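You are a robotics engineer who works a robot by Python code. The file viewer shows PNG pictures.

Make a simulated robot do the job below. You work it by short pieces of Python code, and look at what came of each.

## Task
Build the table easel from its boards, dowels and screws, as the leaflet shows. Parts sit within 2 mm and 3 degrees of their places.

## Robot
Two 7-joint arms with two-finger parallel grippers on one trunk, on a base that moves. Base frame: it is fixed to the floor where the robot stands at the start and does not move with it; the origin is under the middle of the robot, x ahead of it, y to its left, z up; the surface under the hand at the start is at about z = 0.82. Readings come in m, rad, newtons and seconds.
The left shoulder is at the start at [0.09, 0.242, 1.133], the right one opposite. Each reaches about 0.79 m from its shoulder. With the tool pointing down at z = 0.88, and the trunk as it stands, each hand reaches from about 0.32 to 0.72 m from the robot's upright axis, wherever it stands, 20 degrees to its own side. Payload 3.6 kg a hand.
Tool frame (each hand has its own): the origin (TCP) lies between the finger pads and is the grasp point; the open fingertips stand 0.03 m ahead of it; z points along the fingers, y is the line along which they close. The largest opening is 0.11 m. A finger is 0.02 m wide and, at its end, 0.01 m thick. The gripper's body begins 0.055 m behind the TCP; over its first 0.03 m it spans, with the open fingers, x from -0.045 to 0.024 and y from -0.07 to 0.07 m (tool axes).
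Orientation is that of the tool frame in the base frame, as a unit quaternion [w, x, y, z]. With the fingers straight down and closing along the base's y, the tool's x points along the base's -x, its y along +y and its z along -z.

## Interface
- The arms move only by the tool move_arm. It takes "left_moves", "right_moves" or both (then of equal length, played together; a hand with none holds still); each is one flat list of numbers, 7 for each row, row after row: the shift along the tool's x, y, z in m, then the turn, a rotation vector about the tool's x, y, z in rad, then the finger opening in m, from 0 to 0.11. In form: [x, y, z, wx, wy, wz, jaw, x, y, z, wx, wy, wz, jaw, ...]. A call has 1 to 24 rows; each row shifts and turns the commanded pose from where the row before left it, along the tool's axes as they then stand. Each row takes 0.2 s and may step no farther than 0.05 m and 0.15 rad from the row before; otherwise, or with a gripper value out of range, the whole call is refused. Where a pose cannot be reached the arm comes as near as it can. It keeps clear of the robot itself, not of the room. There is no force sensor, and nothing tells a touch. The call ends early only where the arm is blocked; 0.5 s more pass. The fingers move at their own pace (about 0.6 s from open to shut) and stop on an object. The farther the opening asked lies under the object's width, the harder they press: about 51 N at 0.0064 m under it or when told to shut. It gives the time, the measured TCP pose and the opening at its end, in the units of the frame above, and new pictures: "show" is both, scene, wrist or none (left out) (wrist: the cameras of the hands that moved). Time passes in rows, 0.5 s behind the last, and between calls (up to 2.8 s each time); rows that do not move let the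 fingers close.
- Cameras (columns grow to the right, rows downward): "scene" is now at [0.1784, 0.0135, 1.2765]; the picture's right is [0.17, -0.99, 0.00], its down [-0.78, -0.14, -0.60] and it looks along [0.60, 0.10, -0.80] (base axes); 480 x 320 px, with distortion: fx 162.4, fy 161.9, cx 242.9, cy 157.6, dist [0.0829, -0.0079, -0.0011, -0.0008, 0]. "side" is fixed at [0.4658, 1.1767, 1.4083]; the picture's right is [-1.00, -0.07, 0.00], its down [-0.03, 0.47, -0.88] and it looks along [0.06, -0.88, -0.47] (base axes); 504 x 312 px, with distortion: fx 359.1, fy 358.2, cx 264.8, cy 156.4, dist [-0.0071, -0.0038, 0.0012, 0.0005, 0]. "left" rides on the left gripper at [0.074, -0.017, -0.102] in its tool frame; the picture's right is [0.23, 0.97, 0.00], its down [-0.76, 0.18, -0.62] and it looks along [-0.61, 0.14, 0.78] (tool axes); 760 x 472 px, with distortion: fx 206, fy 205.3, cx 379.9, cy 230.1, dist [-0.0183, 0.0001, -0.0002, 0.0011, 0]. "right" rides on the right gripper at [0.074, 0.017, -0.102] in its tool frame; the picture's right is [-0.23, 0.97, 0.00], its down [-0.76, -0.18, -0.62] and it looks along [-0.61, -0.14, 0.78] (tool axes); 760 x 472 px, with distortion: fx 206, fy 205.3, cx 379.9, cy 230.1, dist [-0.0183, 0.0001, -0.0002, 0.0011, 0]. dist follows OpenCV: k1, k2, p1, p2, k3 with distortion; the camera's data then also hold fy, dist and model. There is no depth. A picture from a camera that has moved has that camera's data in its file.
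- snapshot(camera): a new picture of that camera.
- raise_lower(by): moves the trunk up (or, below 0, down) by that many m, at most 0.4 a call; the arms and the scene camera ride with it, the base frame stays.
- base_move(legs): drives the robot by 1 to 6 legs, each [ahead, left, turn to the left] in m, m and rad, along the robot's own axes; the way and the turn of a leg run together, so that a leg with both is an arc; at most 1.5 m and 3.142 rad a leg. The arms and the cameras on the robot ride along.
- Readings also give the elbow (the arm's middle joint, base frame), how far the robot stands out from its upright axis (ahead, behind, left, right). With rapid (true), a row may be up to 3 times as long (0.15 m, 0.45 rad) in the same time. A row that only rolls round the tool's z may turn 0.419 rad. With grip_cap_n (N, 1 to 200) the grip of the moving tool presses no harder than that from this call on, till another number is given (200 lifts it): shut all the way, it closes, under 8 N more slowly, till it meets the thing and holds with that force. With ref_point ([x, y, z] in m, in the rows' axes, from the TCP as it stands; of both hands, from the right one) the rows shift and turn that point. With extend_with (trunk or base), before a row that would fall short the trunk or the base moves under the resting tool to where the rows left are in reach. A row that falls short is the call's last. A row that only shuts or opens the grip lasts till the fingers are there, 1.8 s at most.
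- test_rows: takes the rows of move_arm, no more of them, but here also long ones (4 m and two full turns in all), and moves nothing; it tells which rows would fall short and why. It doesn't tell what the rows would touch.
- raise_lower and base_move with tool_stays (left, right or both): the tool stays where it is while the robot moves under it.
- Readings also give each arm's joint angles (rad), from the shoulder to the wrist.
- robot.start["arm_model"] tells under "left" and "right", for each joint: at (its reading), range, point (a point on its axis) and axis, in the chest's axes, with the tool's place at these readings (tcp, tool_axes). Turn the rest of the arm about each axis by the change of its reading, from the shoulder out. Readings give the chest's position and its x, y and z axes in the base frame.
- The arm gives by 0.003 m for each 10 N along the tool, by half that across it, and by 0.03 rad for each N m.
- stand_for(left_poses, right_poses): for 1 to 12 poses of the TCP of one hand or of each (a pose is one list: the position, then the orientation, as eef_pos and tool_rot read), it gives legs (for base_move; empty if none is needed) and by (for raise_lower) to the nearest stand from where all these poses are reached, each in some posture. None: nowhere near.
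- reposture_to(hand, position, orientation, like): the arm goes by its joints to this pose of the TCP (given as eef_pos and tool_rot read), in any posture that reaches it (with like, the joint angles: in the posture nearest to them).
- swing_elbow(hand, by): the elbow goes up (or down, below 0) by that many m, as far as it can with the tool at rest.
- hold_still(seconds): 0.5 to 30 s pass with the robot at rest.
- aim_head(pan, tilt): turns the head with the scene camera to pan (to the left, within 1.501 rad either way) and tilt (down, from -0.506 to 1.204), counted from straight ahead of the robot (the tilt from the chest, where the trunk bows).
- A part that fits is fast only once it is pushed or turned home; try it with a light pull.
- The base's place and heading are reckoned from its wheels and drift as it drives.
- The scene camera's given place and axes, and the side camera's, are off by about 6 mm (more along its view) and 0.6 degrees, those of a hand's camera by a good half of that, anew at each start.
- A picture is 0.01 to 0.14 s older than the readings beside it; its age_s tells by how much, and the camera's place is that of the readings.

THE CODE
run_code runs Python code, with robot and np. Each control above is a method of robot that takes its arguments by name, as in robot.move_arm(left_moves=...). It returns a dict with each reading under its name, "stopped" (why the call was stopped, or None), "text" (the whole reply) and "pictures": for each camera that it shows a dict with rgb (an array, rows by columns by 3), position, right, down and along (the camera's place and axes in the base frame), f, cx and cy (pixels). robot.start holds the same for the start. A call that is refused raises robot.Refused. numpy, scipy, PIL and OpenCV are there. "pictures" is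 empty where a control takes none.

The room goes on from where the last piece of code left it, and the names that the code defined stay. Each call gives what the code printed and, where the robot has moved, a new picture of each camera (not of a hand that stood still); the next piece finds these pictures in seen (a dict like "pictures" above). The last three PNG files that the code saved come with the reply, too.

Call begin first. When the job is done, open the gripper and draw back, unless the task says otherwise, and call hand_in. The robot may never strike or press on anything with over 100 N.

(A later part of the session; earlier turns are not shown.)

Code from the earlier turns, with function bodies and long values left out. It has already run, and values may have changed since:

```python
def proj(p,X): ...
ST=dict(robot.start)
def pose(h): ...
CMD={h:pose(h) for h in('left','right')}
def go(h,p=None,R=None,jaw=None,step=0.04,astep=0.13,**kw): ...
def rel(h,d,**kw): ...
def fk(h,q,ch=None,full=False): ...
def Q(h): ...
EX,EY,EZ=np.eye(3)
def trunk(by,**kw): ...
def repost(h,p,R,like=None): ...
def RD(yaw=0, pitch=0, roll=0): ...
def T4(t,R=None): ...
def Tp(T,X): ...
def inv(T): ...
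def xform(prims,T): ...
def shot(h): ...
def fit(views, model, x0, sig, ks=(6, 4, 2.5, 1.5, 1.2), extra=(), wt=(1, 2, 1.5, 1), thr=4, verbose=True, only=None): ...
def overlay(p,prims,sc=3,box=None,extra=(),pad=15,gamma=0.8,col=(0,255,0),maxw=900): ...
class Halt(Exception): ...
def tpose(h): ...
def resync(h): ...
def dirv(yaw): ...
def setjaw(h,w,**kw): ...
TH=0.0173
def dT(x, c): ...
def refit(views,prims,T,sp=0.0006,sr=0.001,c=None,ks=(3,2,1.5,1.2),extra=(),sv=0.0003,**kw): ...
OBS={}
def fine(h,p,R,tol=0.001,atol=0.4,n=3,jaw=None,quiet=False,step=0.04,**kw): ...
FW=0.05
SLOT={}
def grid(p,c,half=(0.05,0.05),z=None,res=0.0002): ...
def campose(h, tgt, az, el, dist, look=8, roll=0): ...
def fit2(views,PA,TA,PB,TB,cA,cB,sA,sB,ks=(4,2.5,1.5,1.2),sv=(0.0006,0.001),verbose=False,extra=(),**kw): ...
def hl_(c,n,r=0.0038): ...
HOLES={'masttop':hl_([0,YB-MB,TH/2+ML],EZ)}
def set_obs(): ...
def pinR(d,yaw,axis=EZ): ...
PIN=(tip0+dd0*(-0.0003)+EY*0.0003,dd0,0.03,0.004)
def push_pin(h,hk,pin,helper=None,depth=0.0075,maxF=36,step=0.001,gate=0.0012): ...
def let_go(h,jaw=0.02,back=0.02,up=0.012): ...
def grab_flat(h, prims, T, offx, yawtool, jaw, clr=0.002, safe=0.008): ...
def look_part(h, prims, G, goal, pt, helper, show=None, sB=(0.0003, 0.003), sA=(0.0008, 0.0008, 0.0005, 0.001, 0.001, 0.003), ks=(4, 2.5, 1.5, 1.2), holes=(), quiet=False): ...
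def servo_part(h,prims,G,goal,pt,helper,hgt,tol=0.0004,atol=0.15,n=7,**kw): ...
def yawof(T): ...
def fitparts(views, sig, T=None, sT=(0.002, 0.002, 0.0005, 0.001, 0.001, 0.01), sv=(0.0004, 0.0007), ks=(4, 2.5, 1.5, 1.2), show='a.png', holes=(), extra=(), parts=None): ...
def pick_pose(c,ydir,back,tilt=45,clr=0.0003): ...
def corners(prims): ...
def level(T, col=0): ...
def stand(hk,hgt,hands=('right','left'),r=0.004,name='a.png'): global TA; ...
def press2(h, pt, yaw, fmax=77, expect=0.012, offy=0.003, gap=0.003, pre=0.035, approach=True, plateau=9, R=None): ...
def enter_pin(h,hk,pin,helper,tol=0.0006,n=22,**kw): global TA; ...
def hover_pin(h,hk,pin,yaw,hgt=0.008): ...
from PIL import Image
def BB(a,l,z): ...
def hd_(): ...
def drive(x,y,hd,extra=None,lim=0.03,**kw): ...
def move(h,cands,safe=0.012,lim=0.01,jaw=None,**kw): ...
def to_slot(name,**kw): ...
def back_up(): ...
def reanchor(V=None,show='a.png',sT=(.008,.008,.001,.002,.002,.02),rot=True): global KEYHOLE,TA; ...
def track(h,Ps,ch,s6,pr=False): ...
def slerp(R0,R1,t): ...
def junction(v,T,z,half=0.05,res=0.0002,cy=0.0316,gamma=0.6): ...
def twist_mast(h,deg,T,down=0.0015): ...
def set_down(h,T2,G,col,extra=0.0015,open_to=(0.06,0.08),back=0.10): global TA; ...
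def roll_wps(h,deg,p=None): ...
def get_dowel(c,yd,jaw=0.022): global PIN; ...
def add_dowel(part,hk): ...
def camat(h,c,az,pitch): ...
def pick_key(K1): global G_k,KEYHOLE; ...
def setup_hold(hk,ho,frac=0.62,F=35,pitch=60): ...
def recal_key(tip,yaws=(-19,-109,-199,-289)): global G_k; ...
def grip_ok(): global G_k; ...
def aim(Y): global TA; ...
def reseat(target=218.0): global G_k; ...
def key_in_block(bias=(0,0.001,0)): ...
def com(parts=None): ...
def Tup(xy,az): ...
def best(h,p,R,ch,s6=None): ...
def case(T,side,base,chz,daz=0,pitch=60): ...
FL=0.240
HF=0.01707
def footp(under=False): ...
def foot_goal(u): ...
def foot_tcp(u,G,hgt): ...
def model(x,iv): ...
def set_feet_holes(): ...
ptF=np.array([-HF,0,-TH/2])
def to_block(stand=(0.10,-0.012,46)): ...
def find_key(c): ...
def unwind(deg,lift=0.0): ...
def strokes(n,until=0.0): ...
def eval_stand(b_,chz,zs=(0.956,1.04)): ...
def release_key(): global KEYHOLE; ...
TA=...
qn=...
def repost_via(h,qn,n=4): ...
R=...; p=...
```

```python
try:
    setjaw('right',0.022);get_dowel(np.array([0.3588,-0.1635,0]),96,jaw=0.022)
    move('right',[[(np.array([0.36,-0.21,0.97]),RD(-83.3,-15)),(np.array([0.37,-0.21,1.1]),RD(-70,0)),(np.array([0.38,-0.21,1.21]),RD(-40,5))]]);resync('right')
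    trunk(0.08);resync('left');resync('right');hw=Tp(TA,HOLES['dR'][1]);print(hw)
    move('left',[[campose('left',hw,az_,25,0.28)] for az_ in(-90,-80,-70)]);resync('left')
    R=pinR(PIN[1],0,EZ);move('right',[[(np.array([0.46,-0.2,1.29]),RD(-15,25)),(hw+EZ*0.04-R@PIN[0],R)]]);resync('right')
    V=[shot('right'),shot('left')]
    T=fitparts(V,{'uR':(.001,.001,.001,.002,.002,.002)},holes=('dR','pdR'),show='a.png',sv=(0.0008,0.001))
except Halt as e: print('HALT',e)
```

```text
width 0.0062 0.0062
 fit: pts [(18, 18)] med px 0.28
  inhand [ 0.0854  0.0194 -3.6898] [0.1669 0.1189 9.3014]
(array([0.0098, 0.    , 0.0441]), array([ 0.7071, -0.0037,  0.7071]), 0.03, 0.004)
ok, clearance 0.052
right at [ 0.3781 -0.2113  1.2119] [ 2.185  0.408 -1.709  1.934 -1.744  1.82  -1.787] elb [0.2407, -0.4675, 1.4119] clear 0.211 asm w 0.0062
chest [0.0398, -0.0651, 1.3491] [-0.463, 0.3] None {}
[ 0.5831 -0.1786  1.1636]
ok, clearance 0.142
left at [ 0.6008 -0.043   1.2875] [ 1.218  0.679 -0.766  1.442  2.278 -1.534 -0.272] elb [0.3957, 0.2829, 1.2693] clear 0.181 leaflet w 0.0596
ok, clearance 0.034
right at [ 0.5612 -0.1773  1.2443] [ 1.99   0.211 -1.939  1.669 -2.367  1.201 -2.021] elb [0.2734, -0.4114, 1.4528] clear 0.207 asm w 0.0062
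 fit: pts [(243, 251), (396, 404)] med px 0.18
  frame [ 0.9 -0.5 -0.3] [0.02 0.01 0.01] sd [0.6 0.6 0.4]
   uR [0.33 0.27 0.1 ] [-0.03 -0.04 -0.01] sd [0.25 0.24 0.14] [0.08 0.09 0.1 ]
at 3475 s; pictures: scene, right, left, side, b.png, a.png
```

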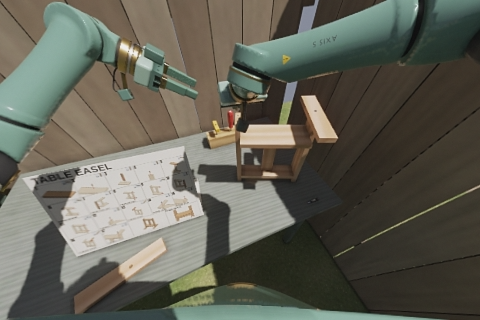

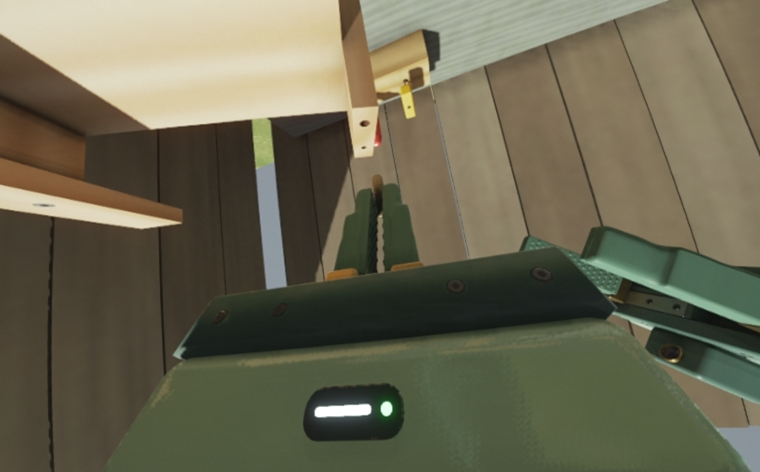

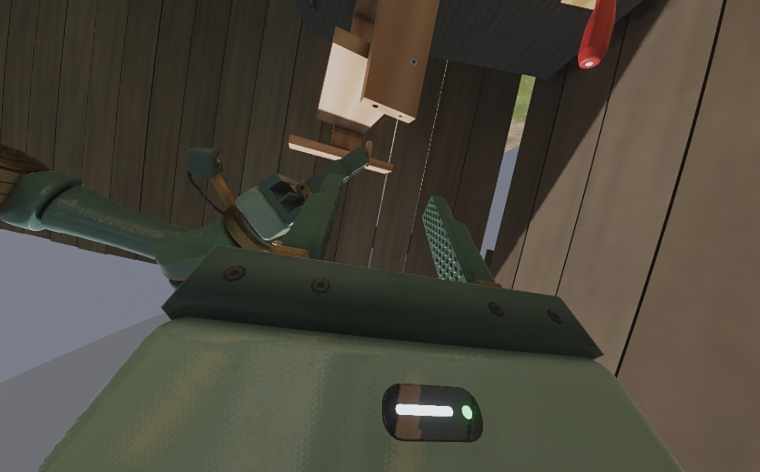

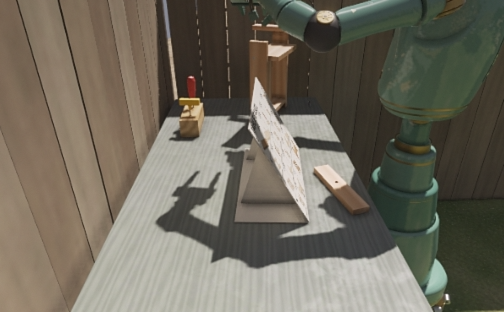

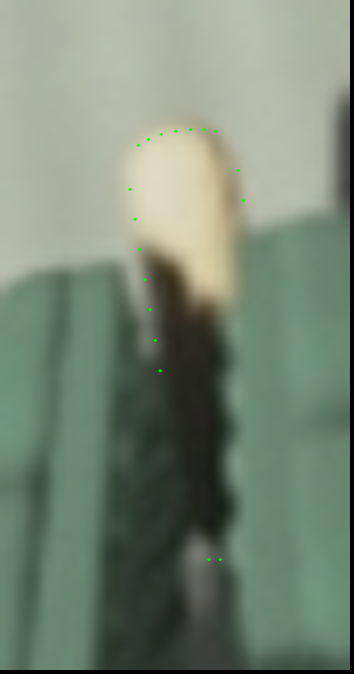

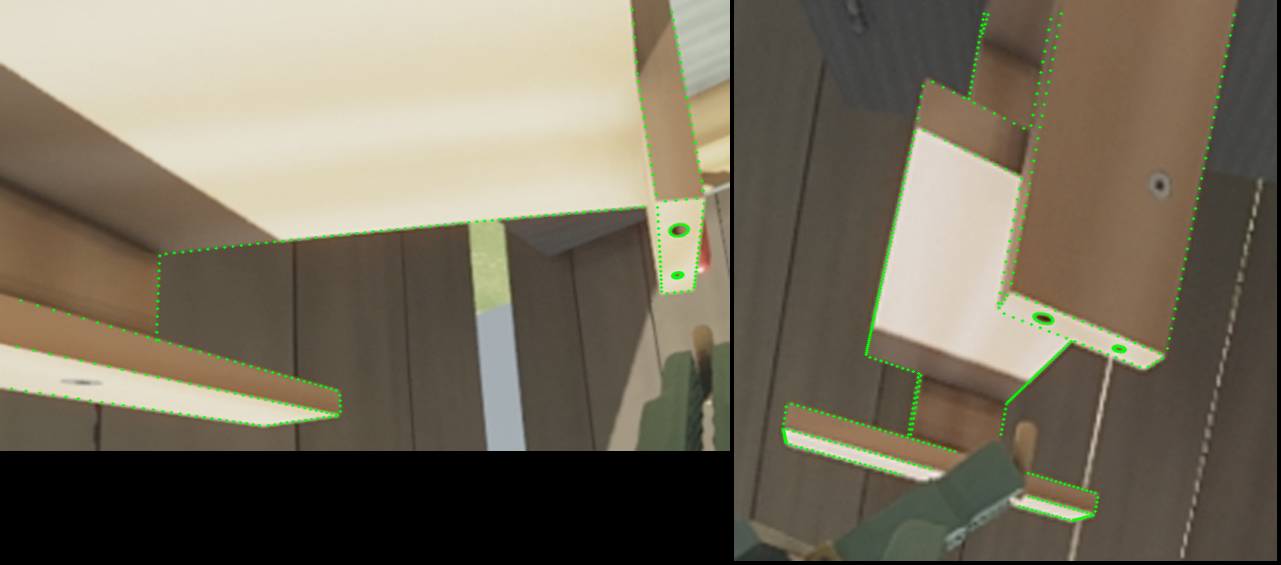

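```python
TA=level(fitparts(V,{},holes=('dR','pdR'),show=None,sv=(0.0008,0.001)),2);set_obs()
try:
    hover_pin('right','dR',PIN,0)
    ok=enter_pin('right','dR',PIN,'left')
    if ok:
        dep,F=push_pin('right','dR',PIN,'left',depth=0.0065,maxF=30)
        if dep>0.003:
            let_go('right');top,hg=stand('dR',0.022,name='c.png');print(top,hg,Tp(TA,HOLES['dR'][1]))
except Halt as e: print('HALT',e)
```

```text
fit: pts [(241, 251), (397, 404)] med px 0.18
  frame [ 0.9 -0.1 -0.2] [ 0.02  0.02 -0.04] sd [0.6 0.6 0.4]
  entered [[1.3, 0.5, -8.9], [0.5, 0.5, -3.5], [1.1, 0.3, -3.0], [1.2, 0.1, -2.3], [-0.6, -1.0, -1.5], [0.1, -0.2, -2.0], [-0.2, 0.9, -0.1], [0.1, 0.9, 0.8], [0.6, -0.6, 1.7]]
  push (depth,N) [(2.5, 1), (2.9, 3), (3.6, 5), (3.7, 9), (4.3, 11), (4.4, 15), (5.1, 16), (5.3, 19), (6.0, 21), (6.2, 24), (6.8, 26)] lat [ 0.2 -0.6 -0. ]
 fit: pts [(304, 325), (319, 327)] med px 0.17
  frame [-0.3  0.4 -0.2] [ 0.01  0.01 -0.02] sd [0.3 0.3 0.2]
 fit: pts [(30, 38), (38, 38)] med px 0.34
  stand [-0.1241 -0.2282 21.5261  0.0882 -0.3736] [0.1513 0.2131 0.1502 0.2478 0.3638]
[ 0.5846 -0.1781  1.1851] 0.02152607327731064 [ 0.584  -0.178   1.1636]
at 3490 s; pictures: scene, right, side, a.png, b.png, c.png
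```

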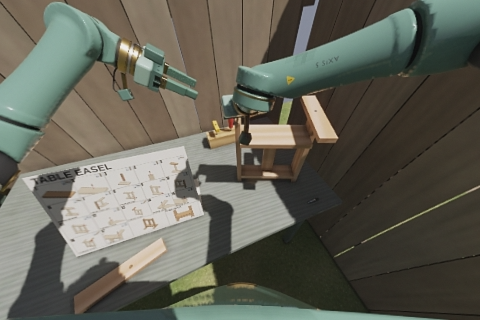

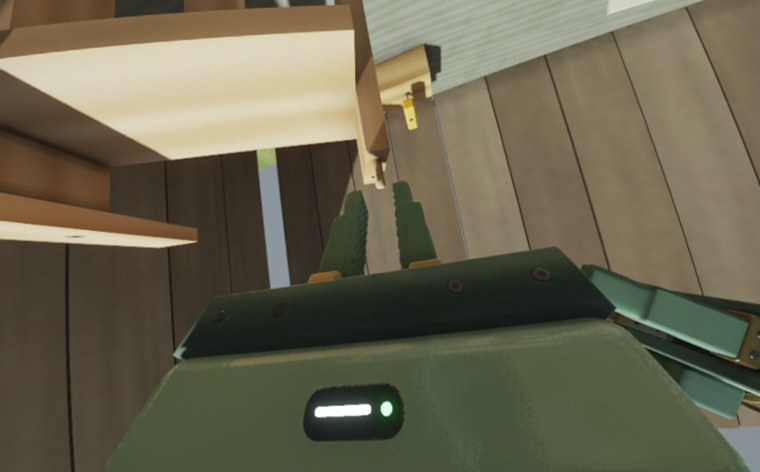

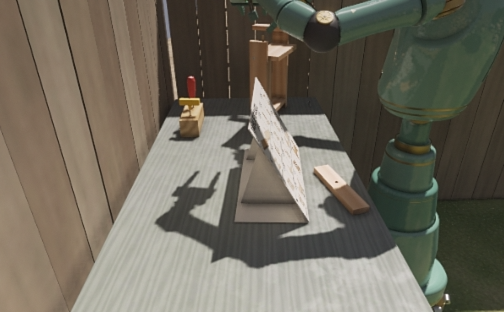

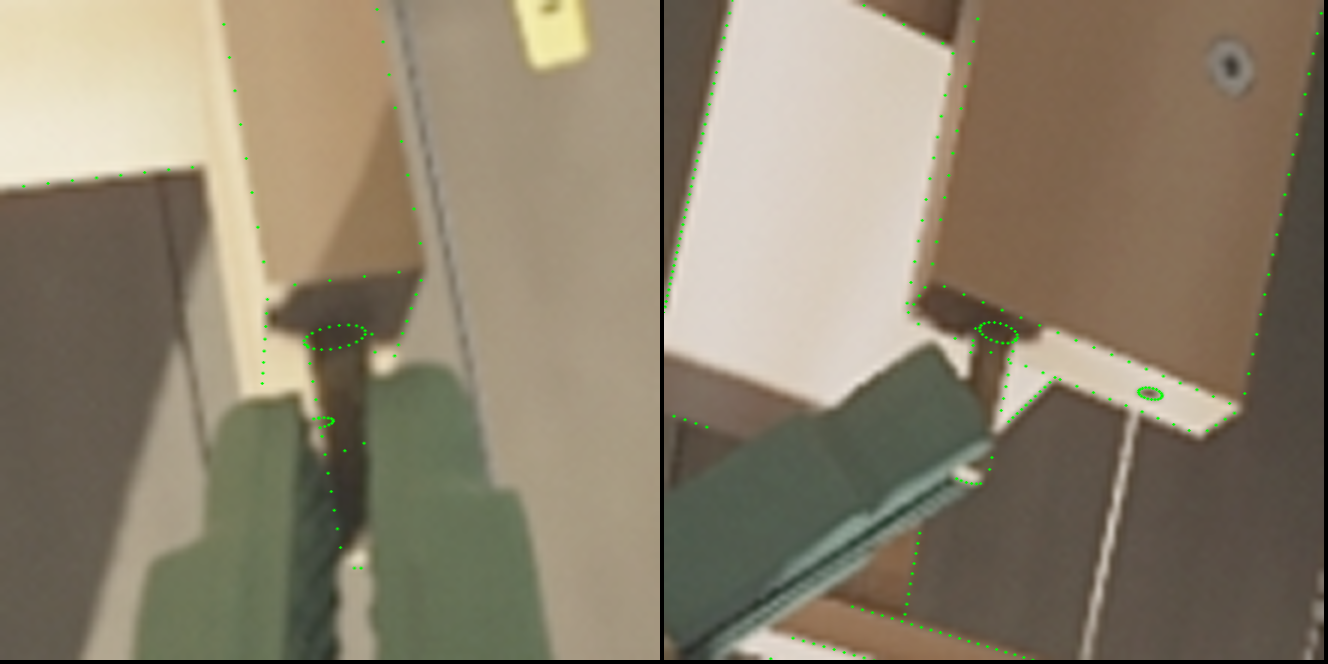

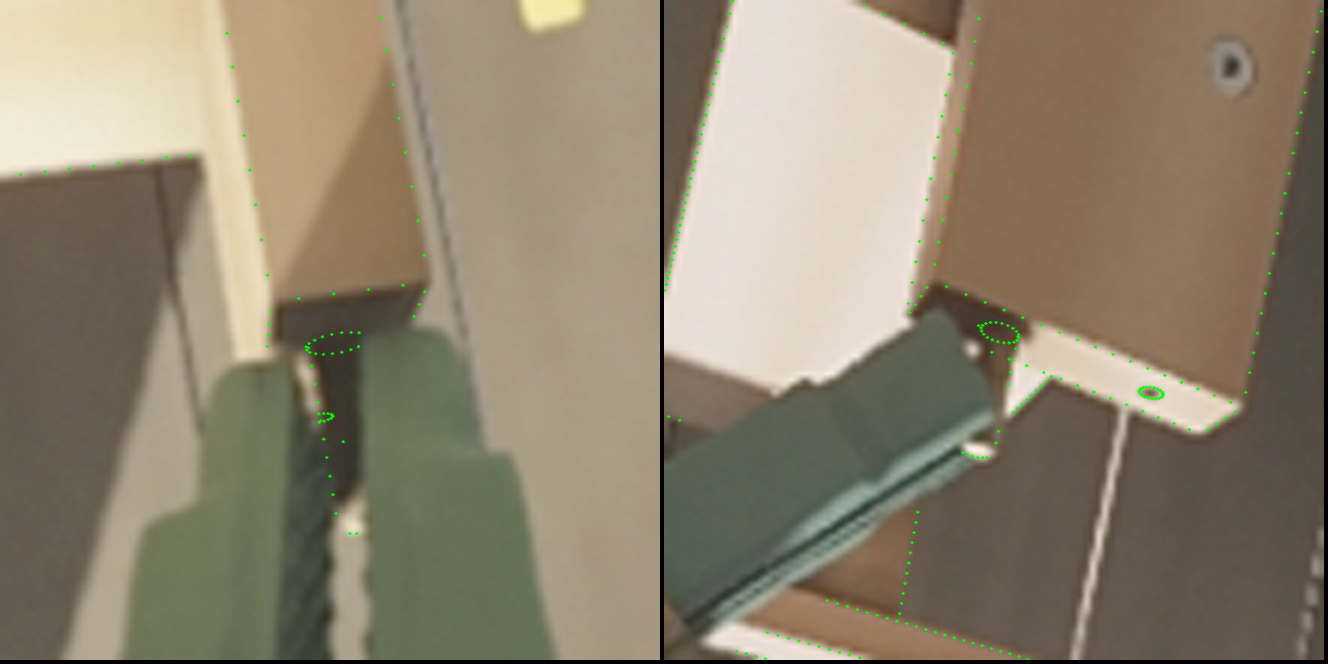

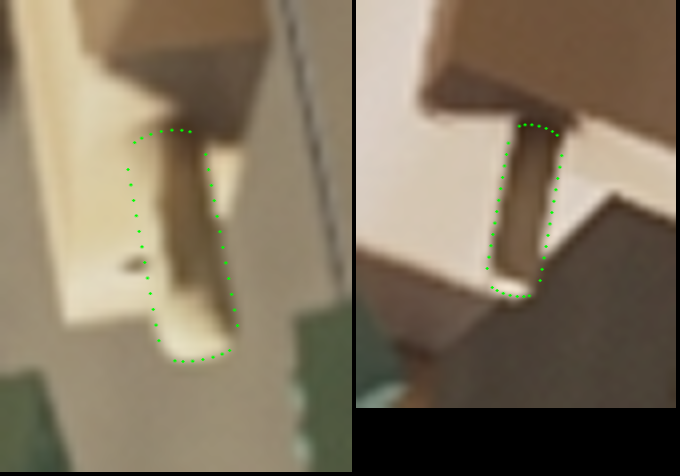

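```python
try:
    OBS['pin']=[('box',T4(top-EZ*0.011),(0.01,0.01,0.024))]
    rel('right',[-0.03,0,0.06],quiet=True);rel('left',[0,0.02,0.03],quiet=True)
    move('right',[[(BB(0.44,-0.12,1.31),RD(hd_()+5,40))]]);resync('right');resync('left')
    drive(0.075,-0.07,0);reanchor();hw=Tp(TA,HOLES['dR'][1])
    move('left',[[campose('left',hw,az_,25,0.32)] for az_ in(-90,-80,-70)]);resync('left')
    move('right',[[camat('right',hw+[-0.14,0,0.10],-3,45)]]);resync('right')
    top,hg=stand('dR',0.0215,name='c.png');print(top,hg,Tp(TA,HOLES['dR'][1]))
except Halt as e: print('HALT',e)
```

```text
ok, clearance 0.102
right at [ 0.418  -0.2825  1.3085] [ 2.311  0.646 -1.934  2.232 -2.225  1.456 -2.005] elb [0.1638, -0.514, 1.5091] clear 0.252 fenceR w 0.0201
  drive clearance 0.109 pin
base [0.0807, -0.0733, -0.008] None {}
 fit: pts [(486, 510), (284, 291)] med px 0.16
  frame [ 1.4 -0.5 -0.6] [-0.04  0.12  0.03] sd [0.4 0.4 0.3]
  shift [ 1.3 -0.5 -0. ] turn 0.03
ok, clearance 0.119
left at [ 0.6065 -0.0067  1.3056] [ 1.3    0.496 -0.829  1.407  2.356 -1.625 -0.265] elb [0.3913, 0.2991, 1.2789] clear 0.191 leaflet w 0.0596
ok, clearance 0.03
right at [ 0.5652 -0.1989  1.2474] [ 2.159  0.541 -2.065  2.135 -2.524  1.45  -1.778] elb [0.3582, -0.453, 1.4812] clear 0.198 pin w 0.0201
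 fit: pts [(220, 227), (393, 405)] med px 0.21
  frame [1.  0.8 0. ] [0.01 0.01 0.  ] sd [0.3 0.3 0.2]
 fit: pts [(37, 38), (35, 38)] med px 0.27
  stand [ 0.0291 -0.1679 22.5159  0.6179 -0.0455] [0.1361 0.1903 0.1892 0.2203 0.3419]
[ 0.5865 -0.1771  1.1861] 0.022515862278628677 [ 0.5863 -0.1777  1.1636]
at 3497 s; pictures: scene, right, left, side, a.png, c.png
```

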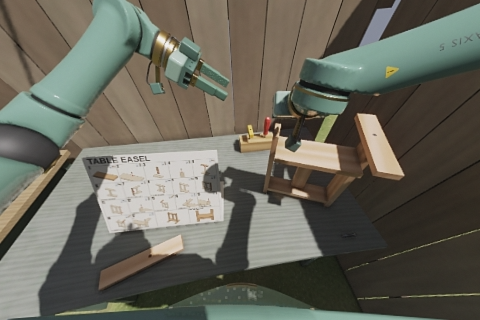

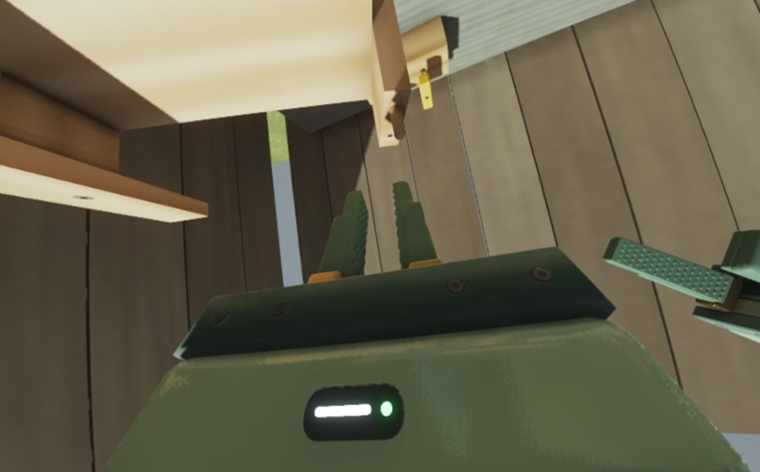

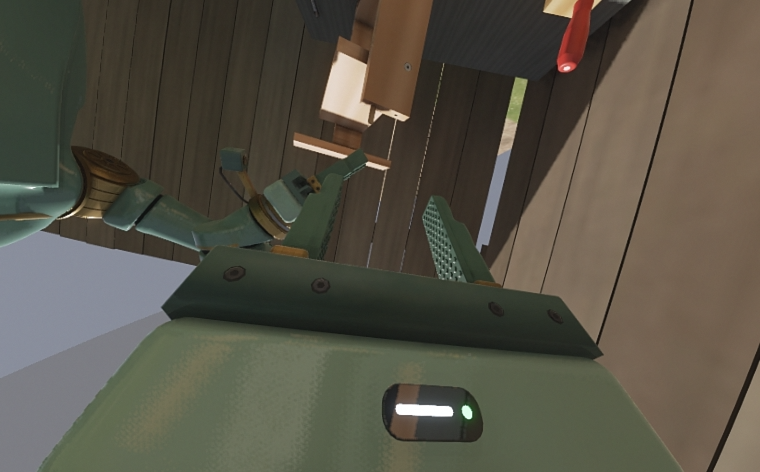

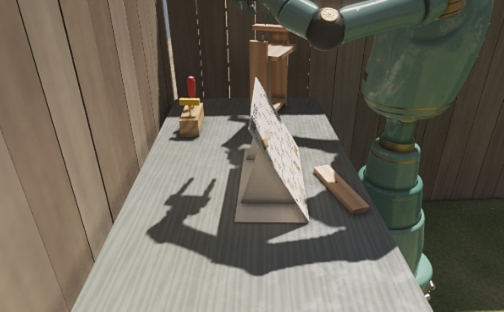

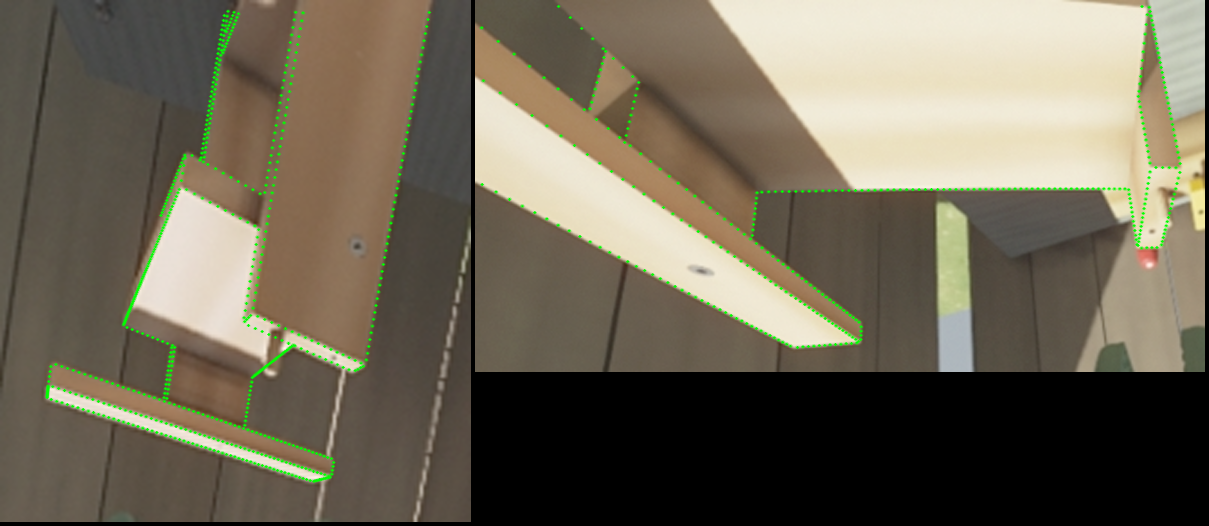

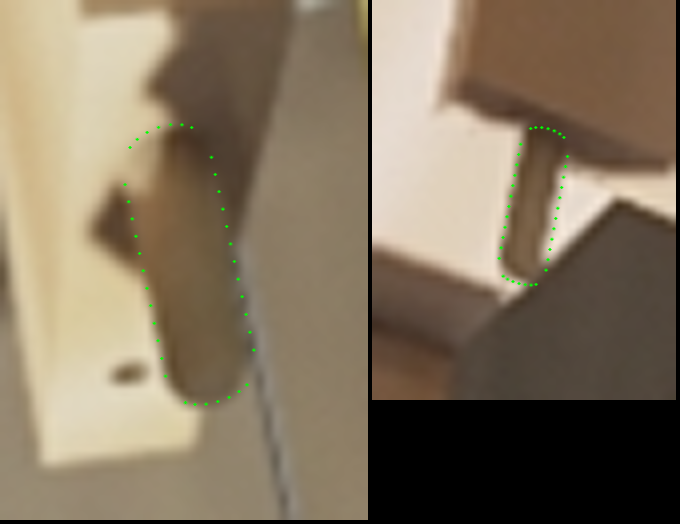

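```python
OBS.pop('pin')
try:
    rel('right',[0,0,0.03],quiet=True)
    sk,F=press2('right',top,-10,fmax=74,expect=0.013)
    go('right',*camat('right',top+[-0.13,0,0.07],-5,45),quiet=True)
    top,hg=stand('dR',0.0095);print(top,hg,Tp(TA,HOLES['dR'][1]))
except Halt as e: print('HALT',e)
```

```text
NOTE {'stopped in row 1 (right hand)': 'the arm was blocked; the commanded pose is now the measured one'}
STOPPED: stopped in row 1 (right hand): the arm was blocked; the commanded pose is now the measured one
right err [ 4.1368 -1.7939 23.98  ] [ 0.6893 -1.3258  0.0158]
  press blocked [(-2.8, 0), (-2.8, 4), (0.7, 2), (1.5, 10), (1.9, 19), (3.4, 23), (3.9, 32), (4.4, 40), (6.9, 42), (8.2, 48), (8.1, 58), (10.5, 54), (10.5, 59), (12.2, 57), (12.5, 60), (13.0, 63), (13.6, 65), (15.2, 65), (15.5, 68)]
 fit: pts [(222, 227), (395, 403)] med px 0.20
  frame [ 0.1  0.2 -0.5] [-0.    0.01  0.05] sd [0.3 0.3 0.2]
 fit: pts [(26, 38), (37, 38)] med px 0.23
  stand [-0.1875 -0.2749  7.708   0.0794 -0.1312] [0.1647 0.209  0.2623 0.2811 0.3854]
[ 0.5866 -0.1776  1.1713] 0.007708023400250441 [ 0.5862 -0.1775  1.1636]
at 3514 s; pictures: scene, right, side, a.png
```

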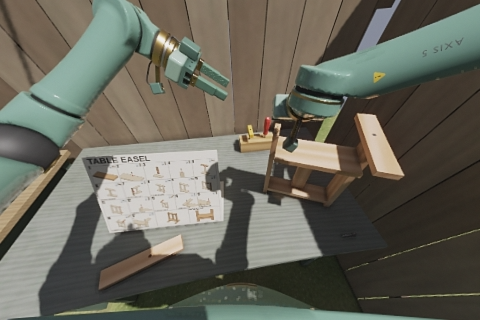

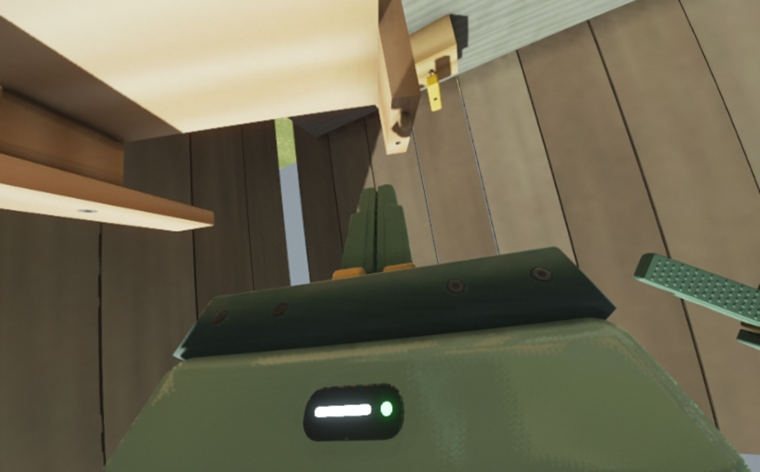

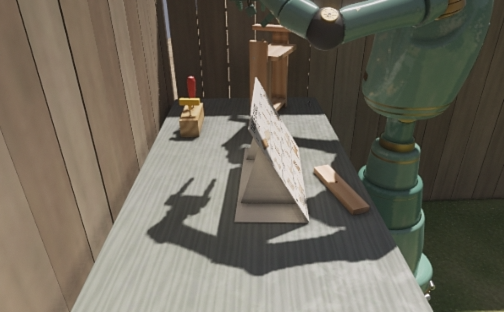

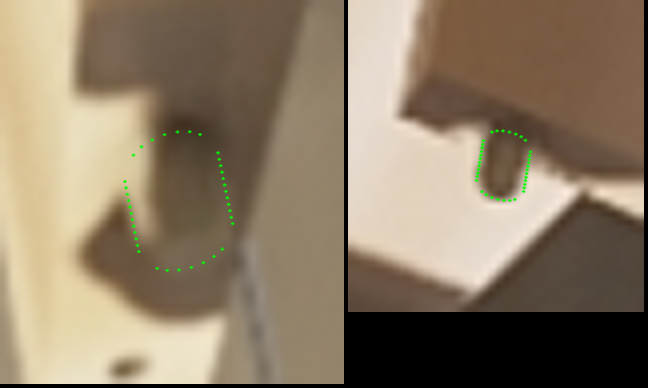

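```python
add_dowel('uR','dR');set_obs()
try:
    move('right',[[(CMD['right'][0]+[-0.03,0,0.07],None),(BB(0.42,-0.12,1.33),RD(hd_()-60,0))]],jaw=0.075);resync('right')
    move('left',[[(BB(0.45,0.30,1.40),RD(hd_()-35,50))]]);resync('left')
    drive(-0.06,0.22,10);trunk(1.27-ST['chest position'][2]);resync('left');resync('right')
    TF=OBS['foot2'][0][1].copy();print(TF[:3,3],yawof(TF))
    move('right',[[(np.r_[TF[:2,3],1.15],RD(-66,0)),(np.r_[TF[:2,3]+dirv(-66)[:2]*-0.03,1.0],RD(-66,0))]]);resync('right')
    v=shot('right');Image.fromarray(overlay(v,xform(footp(),TF),maxw=900,gamma=0.6)).save('a.png')
except Halt as e: print('HALT',e)
```

```text
ok, clearance 0.081
right at [ 0.4973 -0.1966  1.3298] [ 2.224  0.52  -1.827  1.709 -1.653  1.909 -1.588] elb [0.349, -0.4444, 1.5053] clear 0.254 asm w 0.0749
ok, clearance 0.133
left at [0.5345 0.2262 1.3993] [ 1.459  1.251 -0.775  1.998  2.136 -1.564  0.628] elb [0.232, 0.4592, 1.349] clear 0.348 leaflet w 0.0596
  drive clearance 0.137 asm
base [-0.0705, 0.2214, 0.179] None {}
chest [-0.0434, 0.2281, 1.2703] [-0.384, 0.379] None {}
[0.3131 0.2601 0.8294] -66.12747749335506
ok, clearance 0.098
right at [0.3017 0.286  1.0009] [ 1.703  0.209 -1.874  1.826 -2.042  1.518 -0.644] elb [0.331, 0.0144, 1.277] clear 0.207 leaflet w 0.0749
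at 3529 s; pictures: scene, right, left, side, a.png
```

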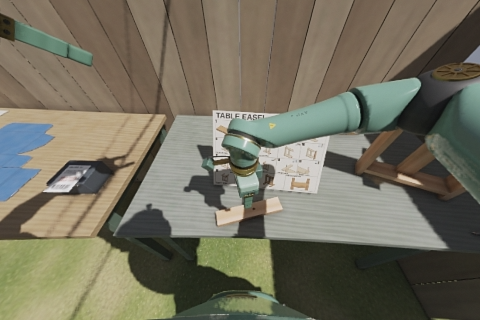

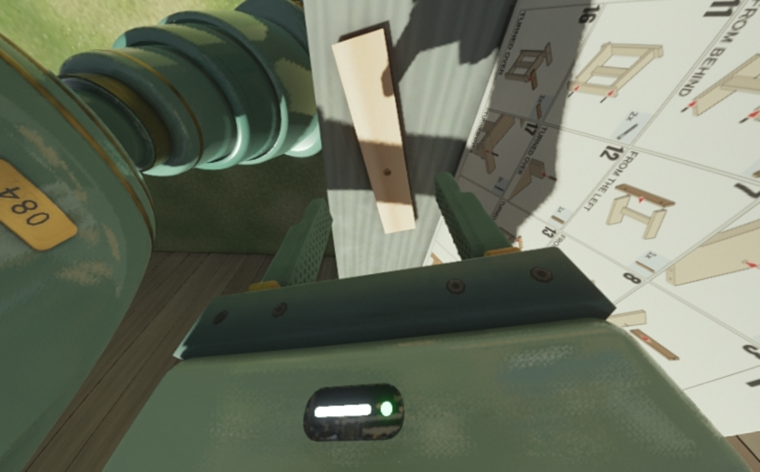

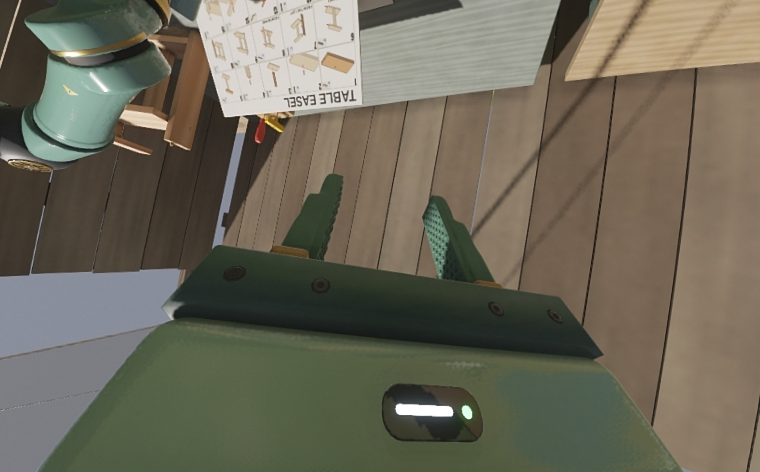

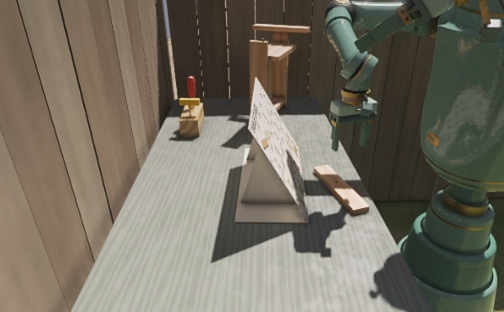

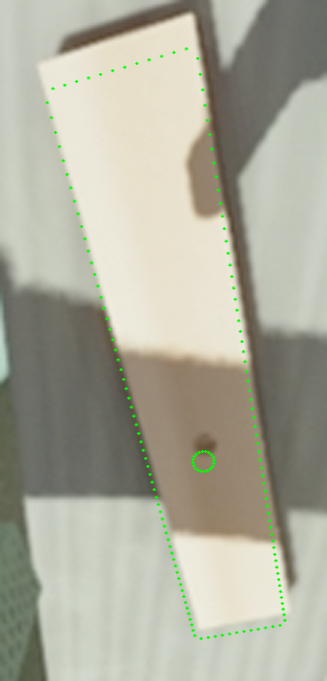

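```python
TF=refit([v],footp(),TF@T4([-0.009,0,0]),sp=[0.003,0.003,0.0003],sr=[3e-4,3e-4,0.02]);print(TF[:3,3],yawof(TF),refit.x*1000)
OBS.pop('foot2')
try:
    pp=np.r_[TF[:2,3]+[-0.01,0.0],1.0]
    move('right',[[(pp,RD(-126,0)),(pp,RD(-186,0)),(pp,RD(-246,0)),(np.r_[TF[:2,3]-dirv(-66)[:2]*HF,0.92],RD(-246,0))]],jaw=0.075);resync('right')
    v=shot('right');TF=refit([v],footp(),TF,sp=[0.002,0.002,0.0003],sr=[3e-4,3e-4,0.02]);print(refit.x*1000)
    Gf=grab_flat('right',footp(),TF,HF,-246,0.075)
    rel('right',[0,0,0.02],step=0.01,quiet=True,check=False);rel('right',[-0.02,0,0.08],step=0.03,quiet=True,check=False);print(ST['right_width'],Gf.round(4))
    v=shot('right');T2=refit([v],footp(),T4(*v['T'])@Gf,sp=[0.002,0.002,0.0005],sr=[.003,.003,0.01]);print(refit.x*1000);Image.fromarray(overlay(v,xform(footp(),T2),maxw=900,gamma=0.6)).save('a.png')
except Halt as e: print('HALT',e)
```

```text
fit: pts [(136, 136)] med px 0.20
[0.3118 0.2677 0.8296] -65.39180096295695 [ 2.3754 -0.678   0.2906 -0.0048  0.0041 12.84  ]
ok, clearance 0.073
right at [0.3044 0.2825 0.9196] [ 1.236  0.255 -1.606  1.721 -2.553  1.805  2.258] elb [0.3046, -0.0054, 1.1424] clear 0.162 leaflet w 0.0749
 fit: pts [(114, 114)] med px 0.19
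[ 0.2118 -0.7287  0.6914  0.0194 -0.0026 -2.709 ]
right fine err [ 0.2 -0.2 -0.3] 0.37 deg iters 1
 fit: pts [(56, 61)] med px 0.09
  width 0.0493 moved [ 0.3891  0.2306 -0.0363  0.0038  0.0032  0.9133]
0.0493 [[ 1.      0.0007 -0.0028  0.0192]
 [ 0.0007 -1.      0.0032  0.0001]
 [-0.0028 -0.0032 -1.      0.0222]
 [ 0.      0.      0.      1.    ]]
 fit: pts [(54, 61)] med px 0.11
[ 0.0685 -0.1009  0.1501 -0.1347 -0.1649 -0.3969]
at 3543 s; pictures: scene, right, side, a.png
```

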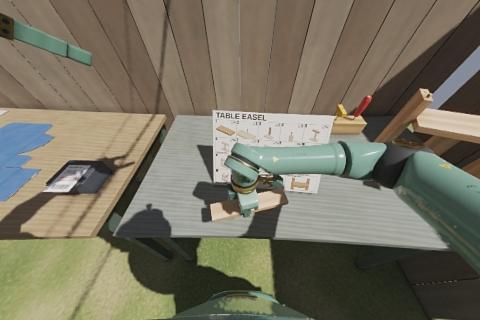

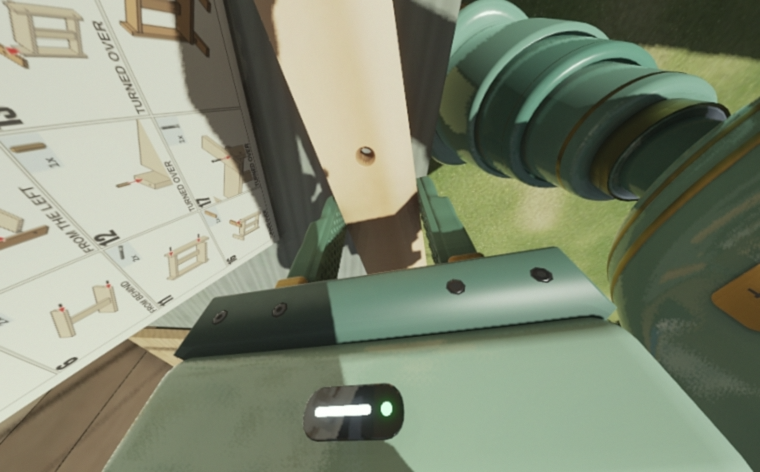

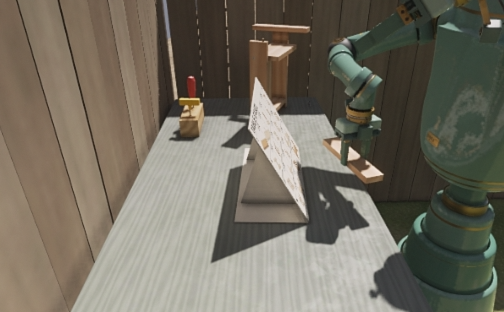

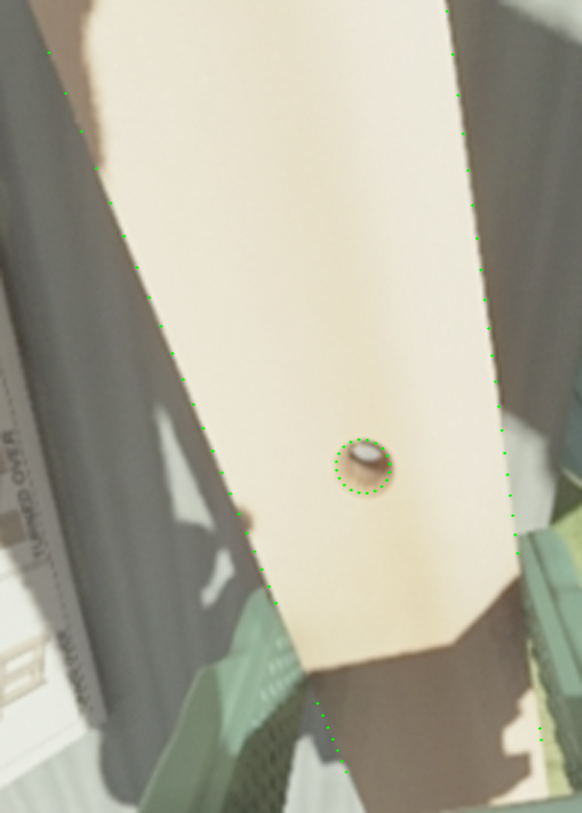

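```python
try:
    move('right',[[(np.array([0.31,0.24,1.10]),RD(-246,0)),(BB(0.44,-0.12,1.21),RD(-246,0))]]);resync('right')
    trunk(0.10);resync('left');resync('right')
    move('right',[[(BB(0.46,-0.12,1.31),RD(-215,0)),(BB(0.47,-0.12,1.31),RD(-184,0))]]);resync('right')
    drive(0.075,-0.075,0,extra=Tp(T4(*pose('right'))@Gf,corners(footp()[:1])))
    V=[shot('left'),shot('right')];Tb=T4(*V[1]['T'])@Gf;V[0]['occ']=V[0]['occ']+xform(footp()[:1],Tb);V[1]['occ']=V[1]['occ']+xform(footp()[:1],Tb);reanchor(V=V,show='b.png')
    p,R=foot_tcp('uR',Gf,0.09);print(p);move('right',[[(p,R)]]);resync('right')
    hw=Tp(TA,HOLES['dR'][1])
    move('left',[[(np.array([0.56,0.08,1.32]),RD(-60,55)),camat('left',hw-dirv(a_)*0.27+[0,0,0.03],a_,62)] for a_ in(-80,-70,-60)]);resync('left')
    V=[shot('right'),shot('left')];Tb=T4(*V[0]['T'])@Gf
    def model(x,iv):
        pr=xform([('box',np.eye(4),(FL,FW,TH)),hl_([HF,0,TH/2],EZ,0.005),hl_([-HF+x[6],x[7],-TH/2],-EZ,0.0039),hl_([HF+x[8],x[7],-TH/2],-EZ,0.0027)],dT(x[:6],Tb[:3,3])@Tb)
        return xform(pr,dT(x[9:15],V[1]['position'])) if iv else pr
    x=fit(V,model,np.zeros(15),[.001,.001,.001,.003,.003,.003,.003,.0003,.003]+[.001]*3+[.002]*3,ks=(3,2,1.3));print((x*1000).round(2),(fit.sd*1000).round(2))
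    u=proj(V[1],Tb[:3,3]).astype(int);Image.fromarray(overlay(V[1],model(x,1),sc=7,box=(u[0]-70,u[1]-25,u[0]+70,u[1]+20),gamma=0.5)).save('a.png')
except Halt as e: print('HALT',e)
```

```text
ok, clearance 0.131
right at [0.3857 0.1819 1.2098] [ 1.876  0.541 -1.44   1.742 -2.121  2.217  1.778] elb [0.3131, -0.0918, 1.3365] clear 0.260 asm w 0.0493
chest [-0.0588, 0.2257, 1.369] [-0.484, 0.279] None {}
ok, clearance 0.236
right at [0.4136 0.185  1.3121] [ 1.977  0.473 -1.682  1.534 -1.913  2.012  0.634] elb [0.2881, -0.0767, 1.47] clear 0.367 asm w 0.0493
  drive clearance 0.119 asm
base [0.0771, -0.0842, -0.01] None {}
 fit: pts [(378, 403), (175, 177)] med px 0.13
  frame [ 1.5  0.9 -0.8] [0.04 0.1  0.11] sd [0.4 0.5 0.4]
  shift [1.4 0.9 0. ] turn 0.11
[ 0.5854 -0.1759  1.2845]
ok, clearance 0.091
right at [ 0.5873 -0.1763  1.2844] [ 1.908  0.305 -1.71   1.29  -1.922  1.97   0.564] elb [0.3994, -0.3965, 1.4551] clear 0.215 asm w 0.0493
ok, clearance 0.073
left at [ 0.5815 -0.0235  1.2081] [ 0.916  0.604 -0.791  1.677  2.012 -1.218 -0.368] elb [0.335, 0.3159, 1.2154] clear 0.149 leaflet w 0.0596
 fit: pts [(57, 60), (129, 129)] med px 0.21
[-0.3   0.02 -0.19  1.58 -0.46  1.3   0.07  0.01 -0.95 -1.04  1.01 -0.65  1.19 -0.06 -0.48] [0.08 0.08 0.23 2.5  1.97 1.36 0.46 0.27 0.6  0.53 0.77 0.55 1.67 1.68 1.72]
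at 3559 s; pictures: scene, right, left, side, b.png, a.png
```

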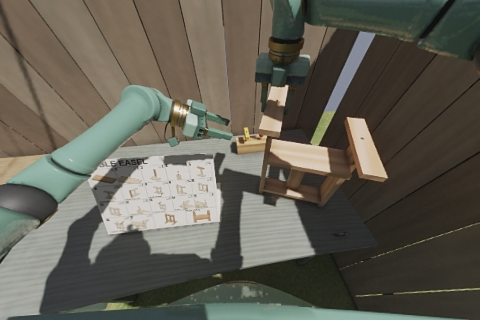

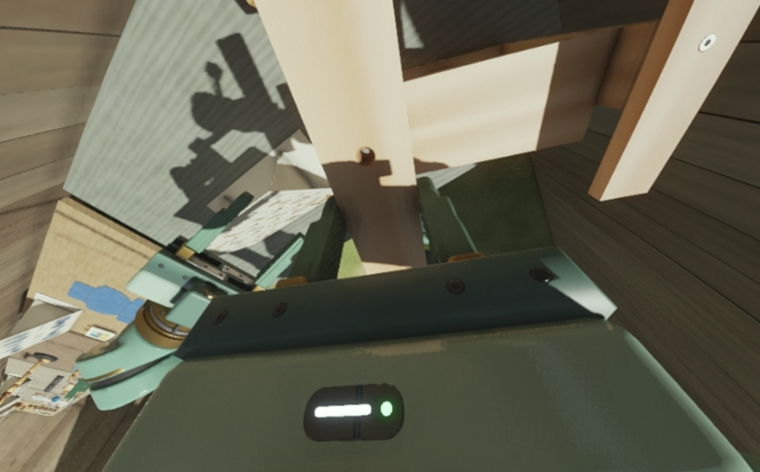

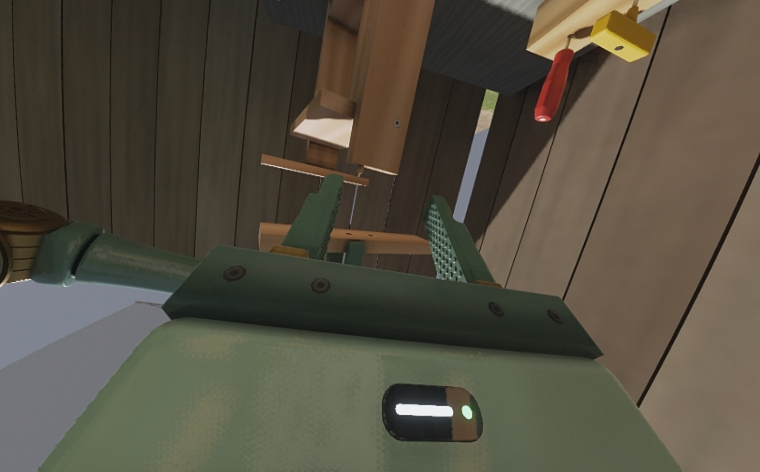

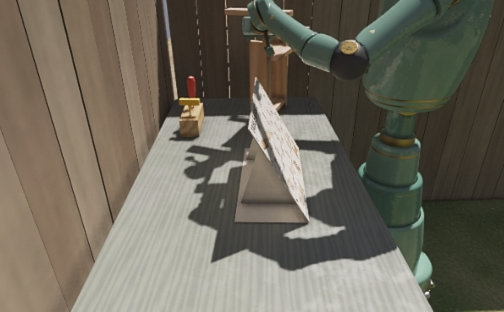

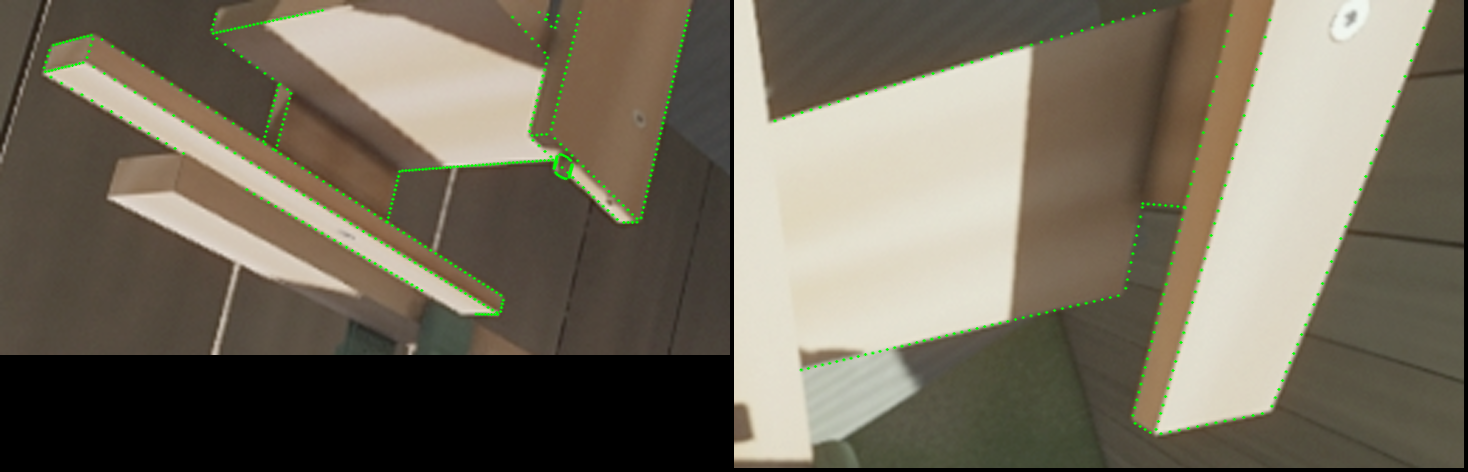

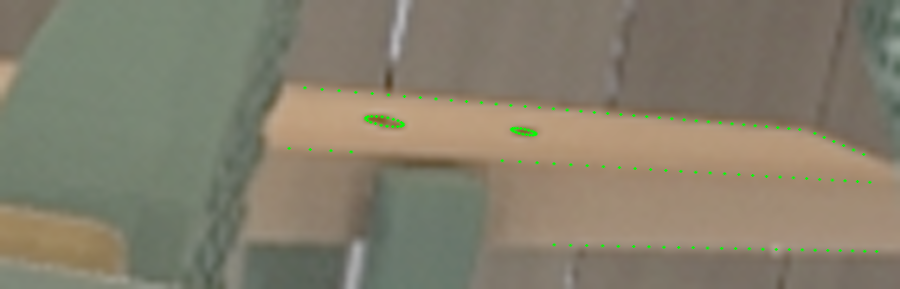

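```python
TA=level(fitparts(V,{},holes=('pdR',),show=None,sv=(0.0008,0.001),extra=xform(footp()[:1],Tb)),2);set_obs()
Gf=inv(T4(*V[0]['T']))@dT(x[:6],Tb[:3,3])@Tb;goalR=foot_goal('uR')
try:
    go('right',*foot_tcp('uR',Gf,0.04),quiet=True,check=False,step=0.02);fine('right',*foot_tcp('uR',Gf,0.02),n=2,tol=0.0015,skip=('asm',),quiet=True,step=0.008)
    e,a=servo_part('right',footp(),Gf,goalR,ptF,'left',0.0125,tol=0.0006,atol=0.2)
    v=look_part.views[1];u=proj(v,Tp(TA,HOLES['dR'][1])).astype(int);Image.fromarray(overlay(v,fit2.pr[1],sc=10,box=(u[0]-40,u[1]-25,u[0]+60,u[1]+35),gamma=0.5)).save('b.png')
except Halt as e: print('HALT',e)
```

```text
fit: pts [(290, 300), (464, 561)] med px 0.17
  frame [ 0.   0.6 -0. ] [ 0.04 -0.    0.08] sd [0.6 0.6 0.4]
  need mm [  1.08  -1.24 -21.08] deg [ 0.24 -0.03  0.1 ] asm [ 0.7 -0.7 -0.2  0.5 -1.1  0.3] inhand [-0.4  0.   0.2  0.5  1.3  0.3] lag [0.  0.6 0.8]
  need mm [ -0.42  -0.37 -14.21] deg [0.33 0.17 0.1 ] asm [ 0.1  0.1  0.   0.2 -1.6 -0.1] inhand [-0.   0.1 -0.2 -1.3 -2.3 -0.9] lag [-0.6  1.9  0.5]
  need mm [ -0.01   0.01 -12.78] deg [-0.23  0.02  0.03] asm [ 0.1 -0.2 -0.2 -0.3 -1.6 -1.5] inhand [ 0.1  0.  -0.2 -0.7 -1.4 -0.1] lag [-0.8  1.6  0.5]
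at 3563 s; pictures: scene, right, side, a.png, b.png
```

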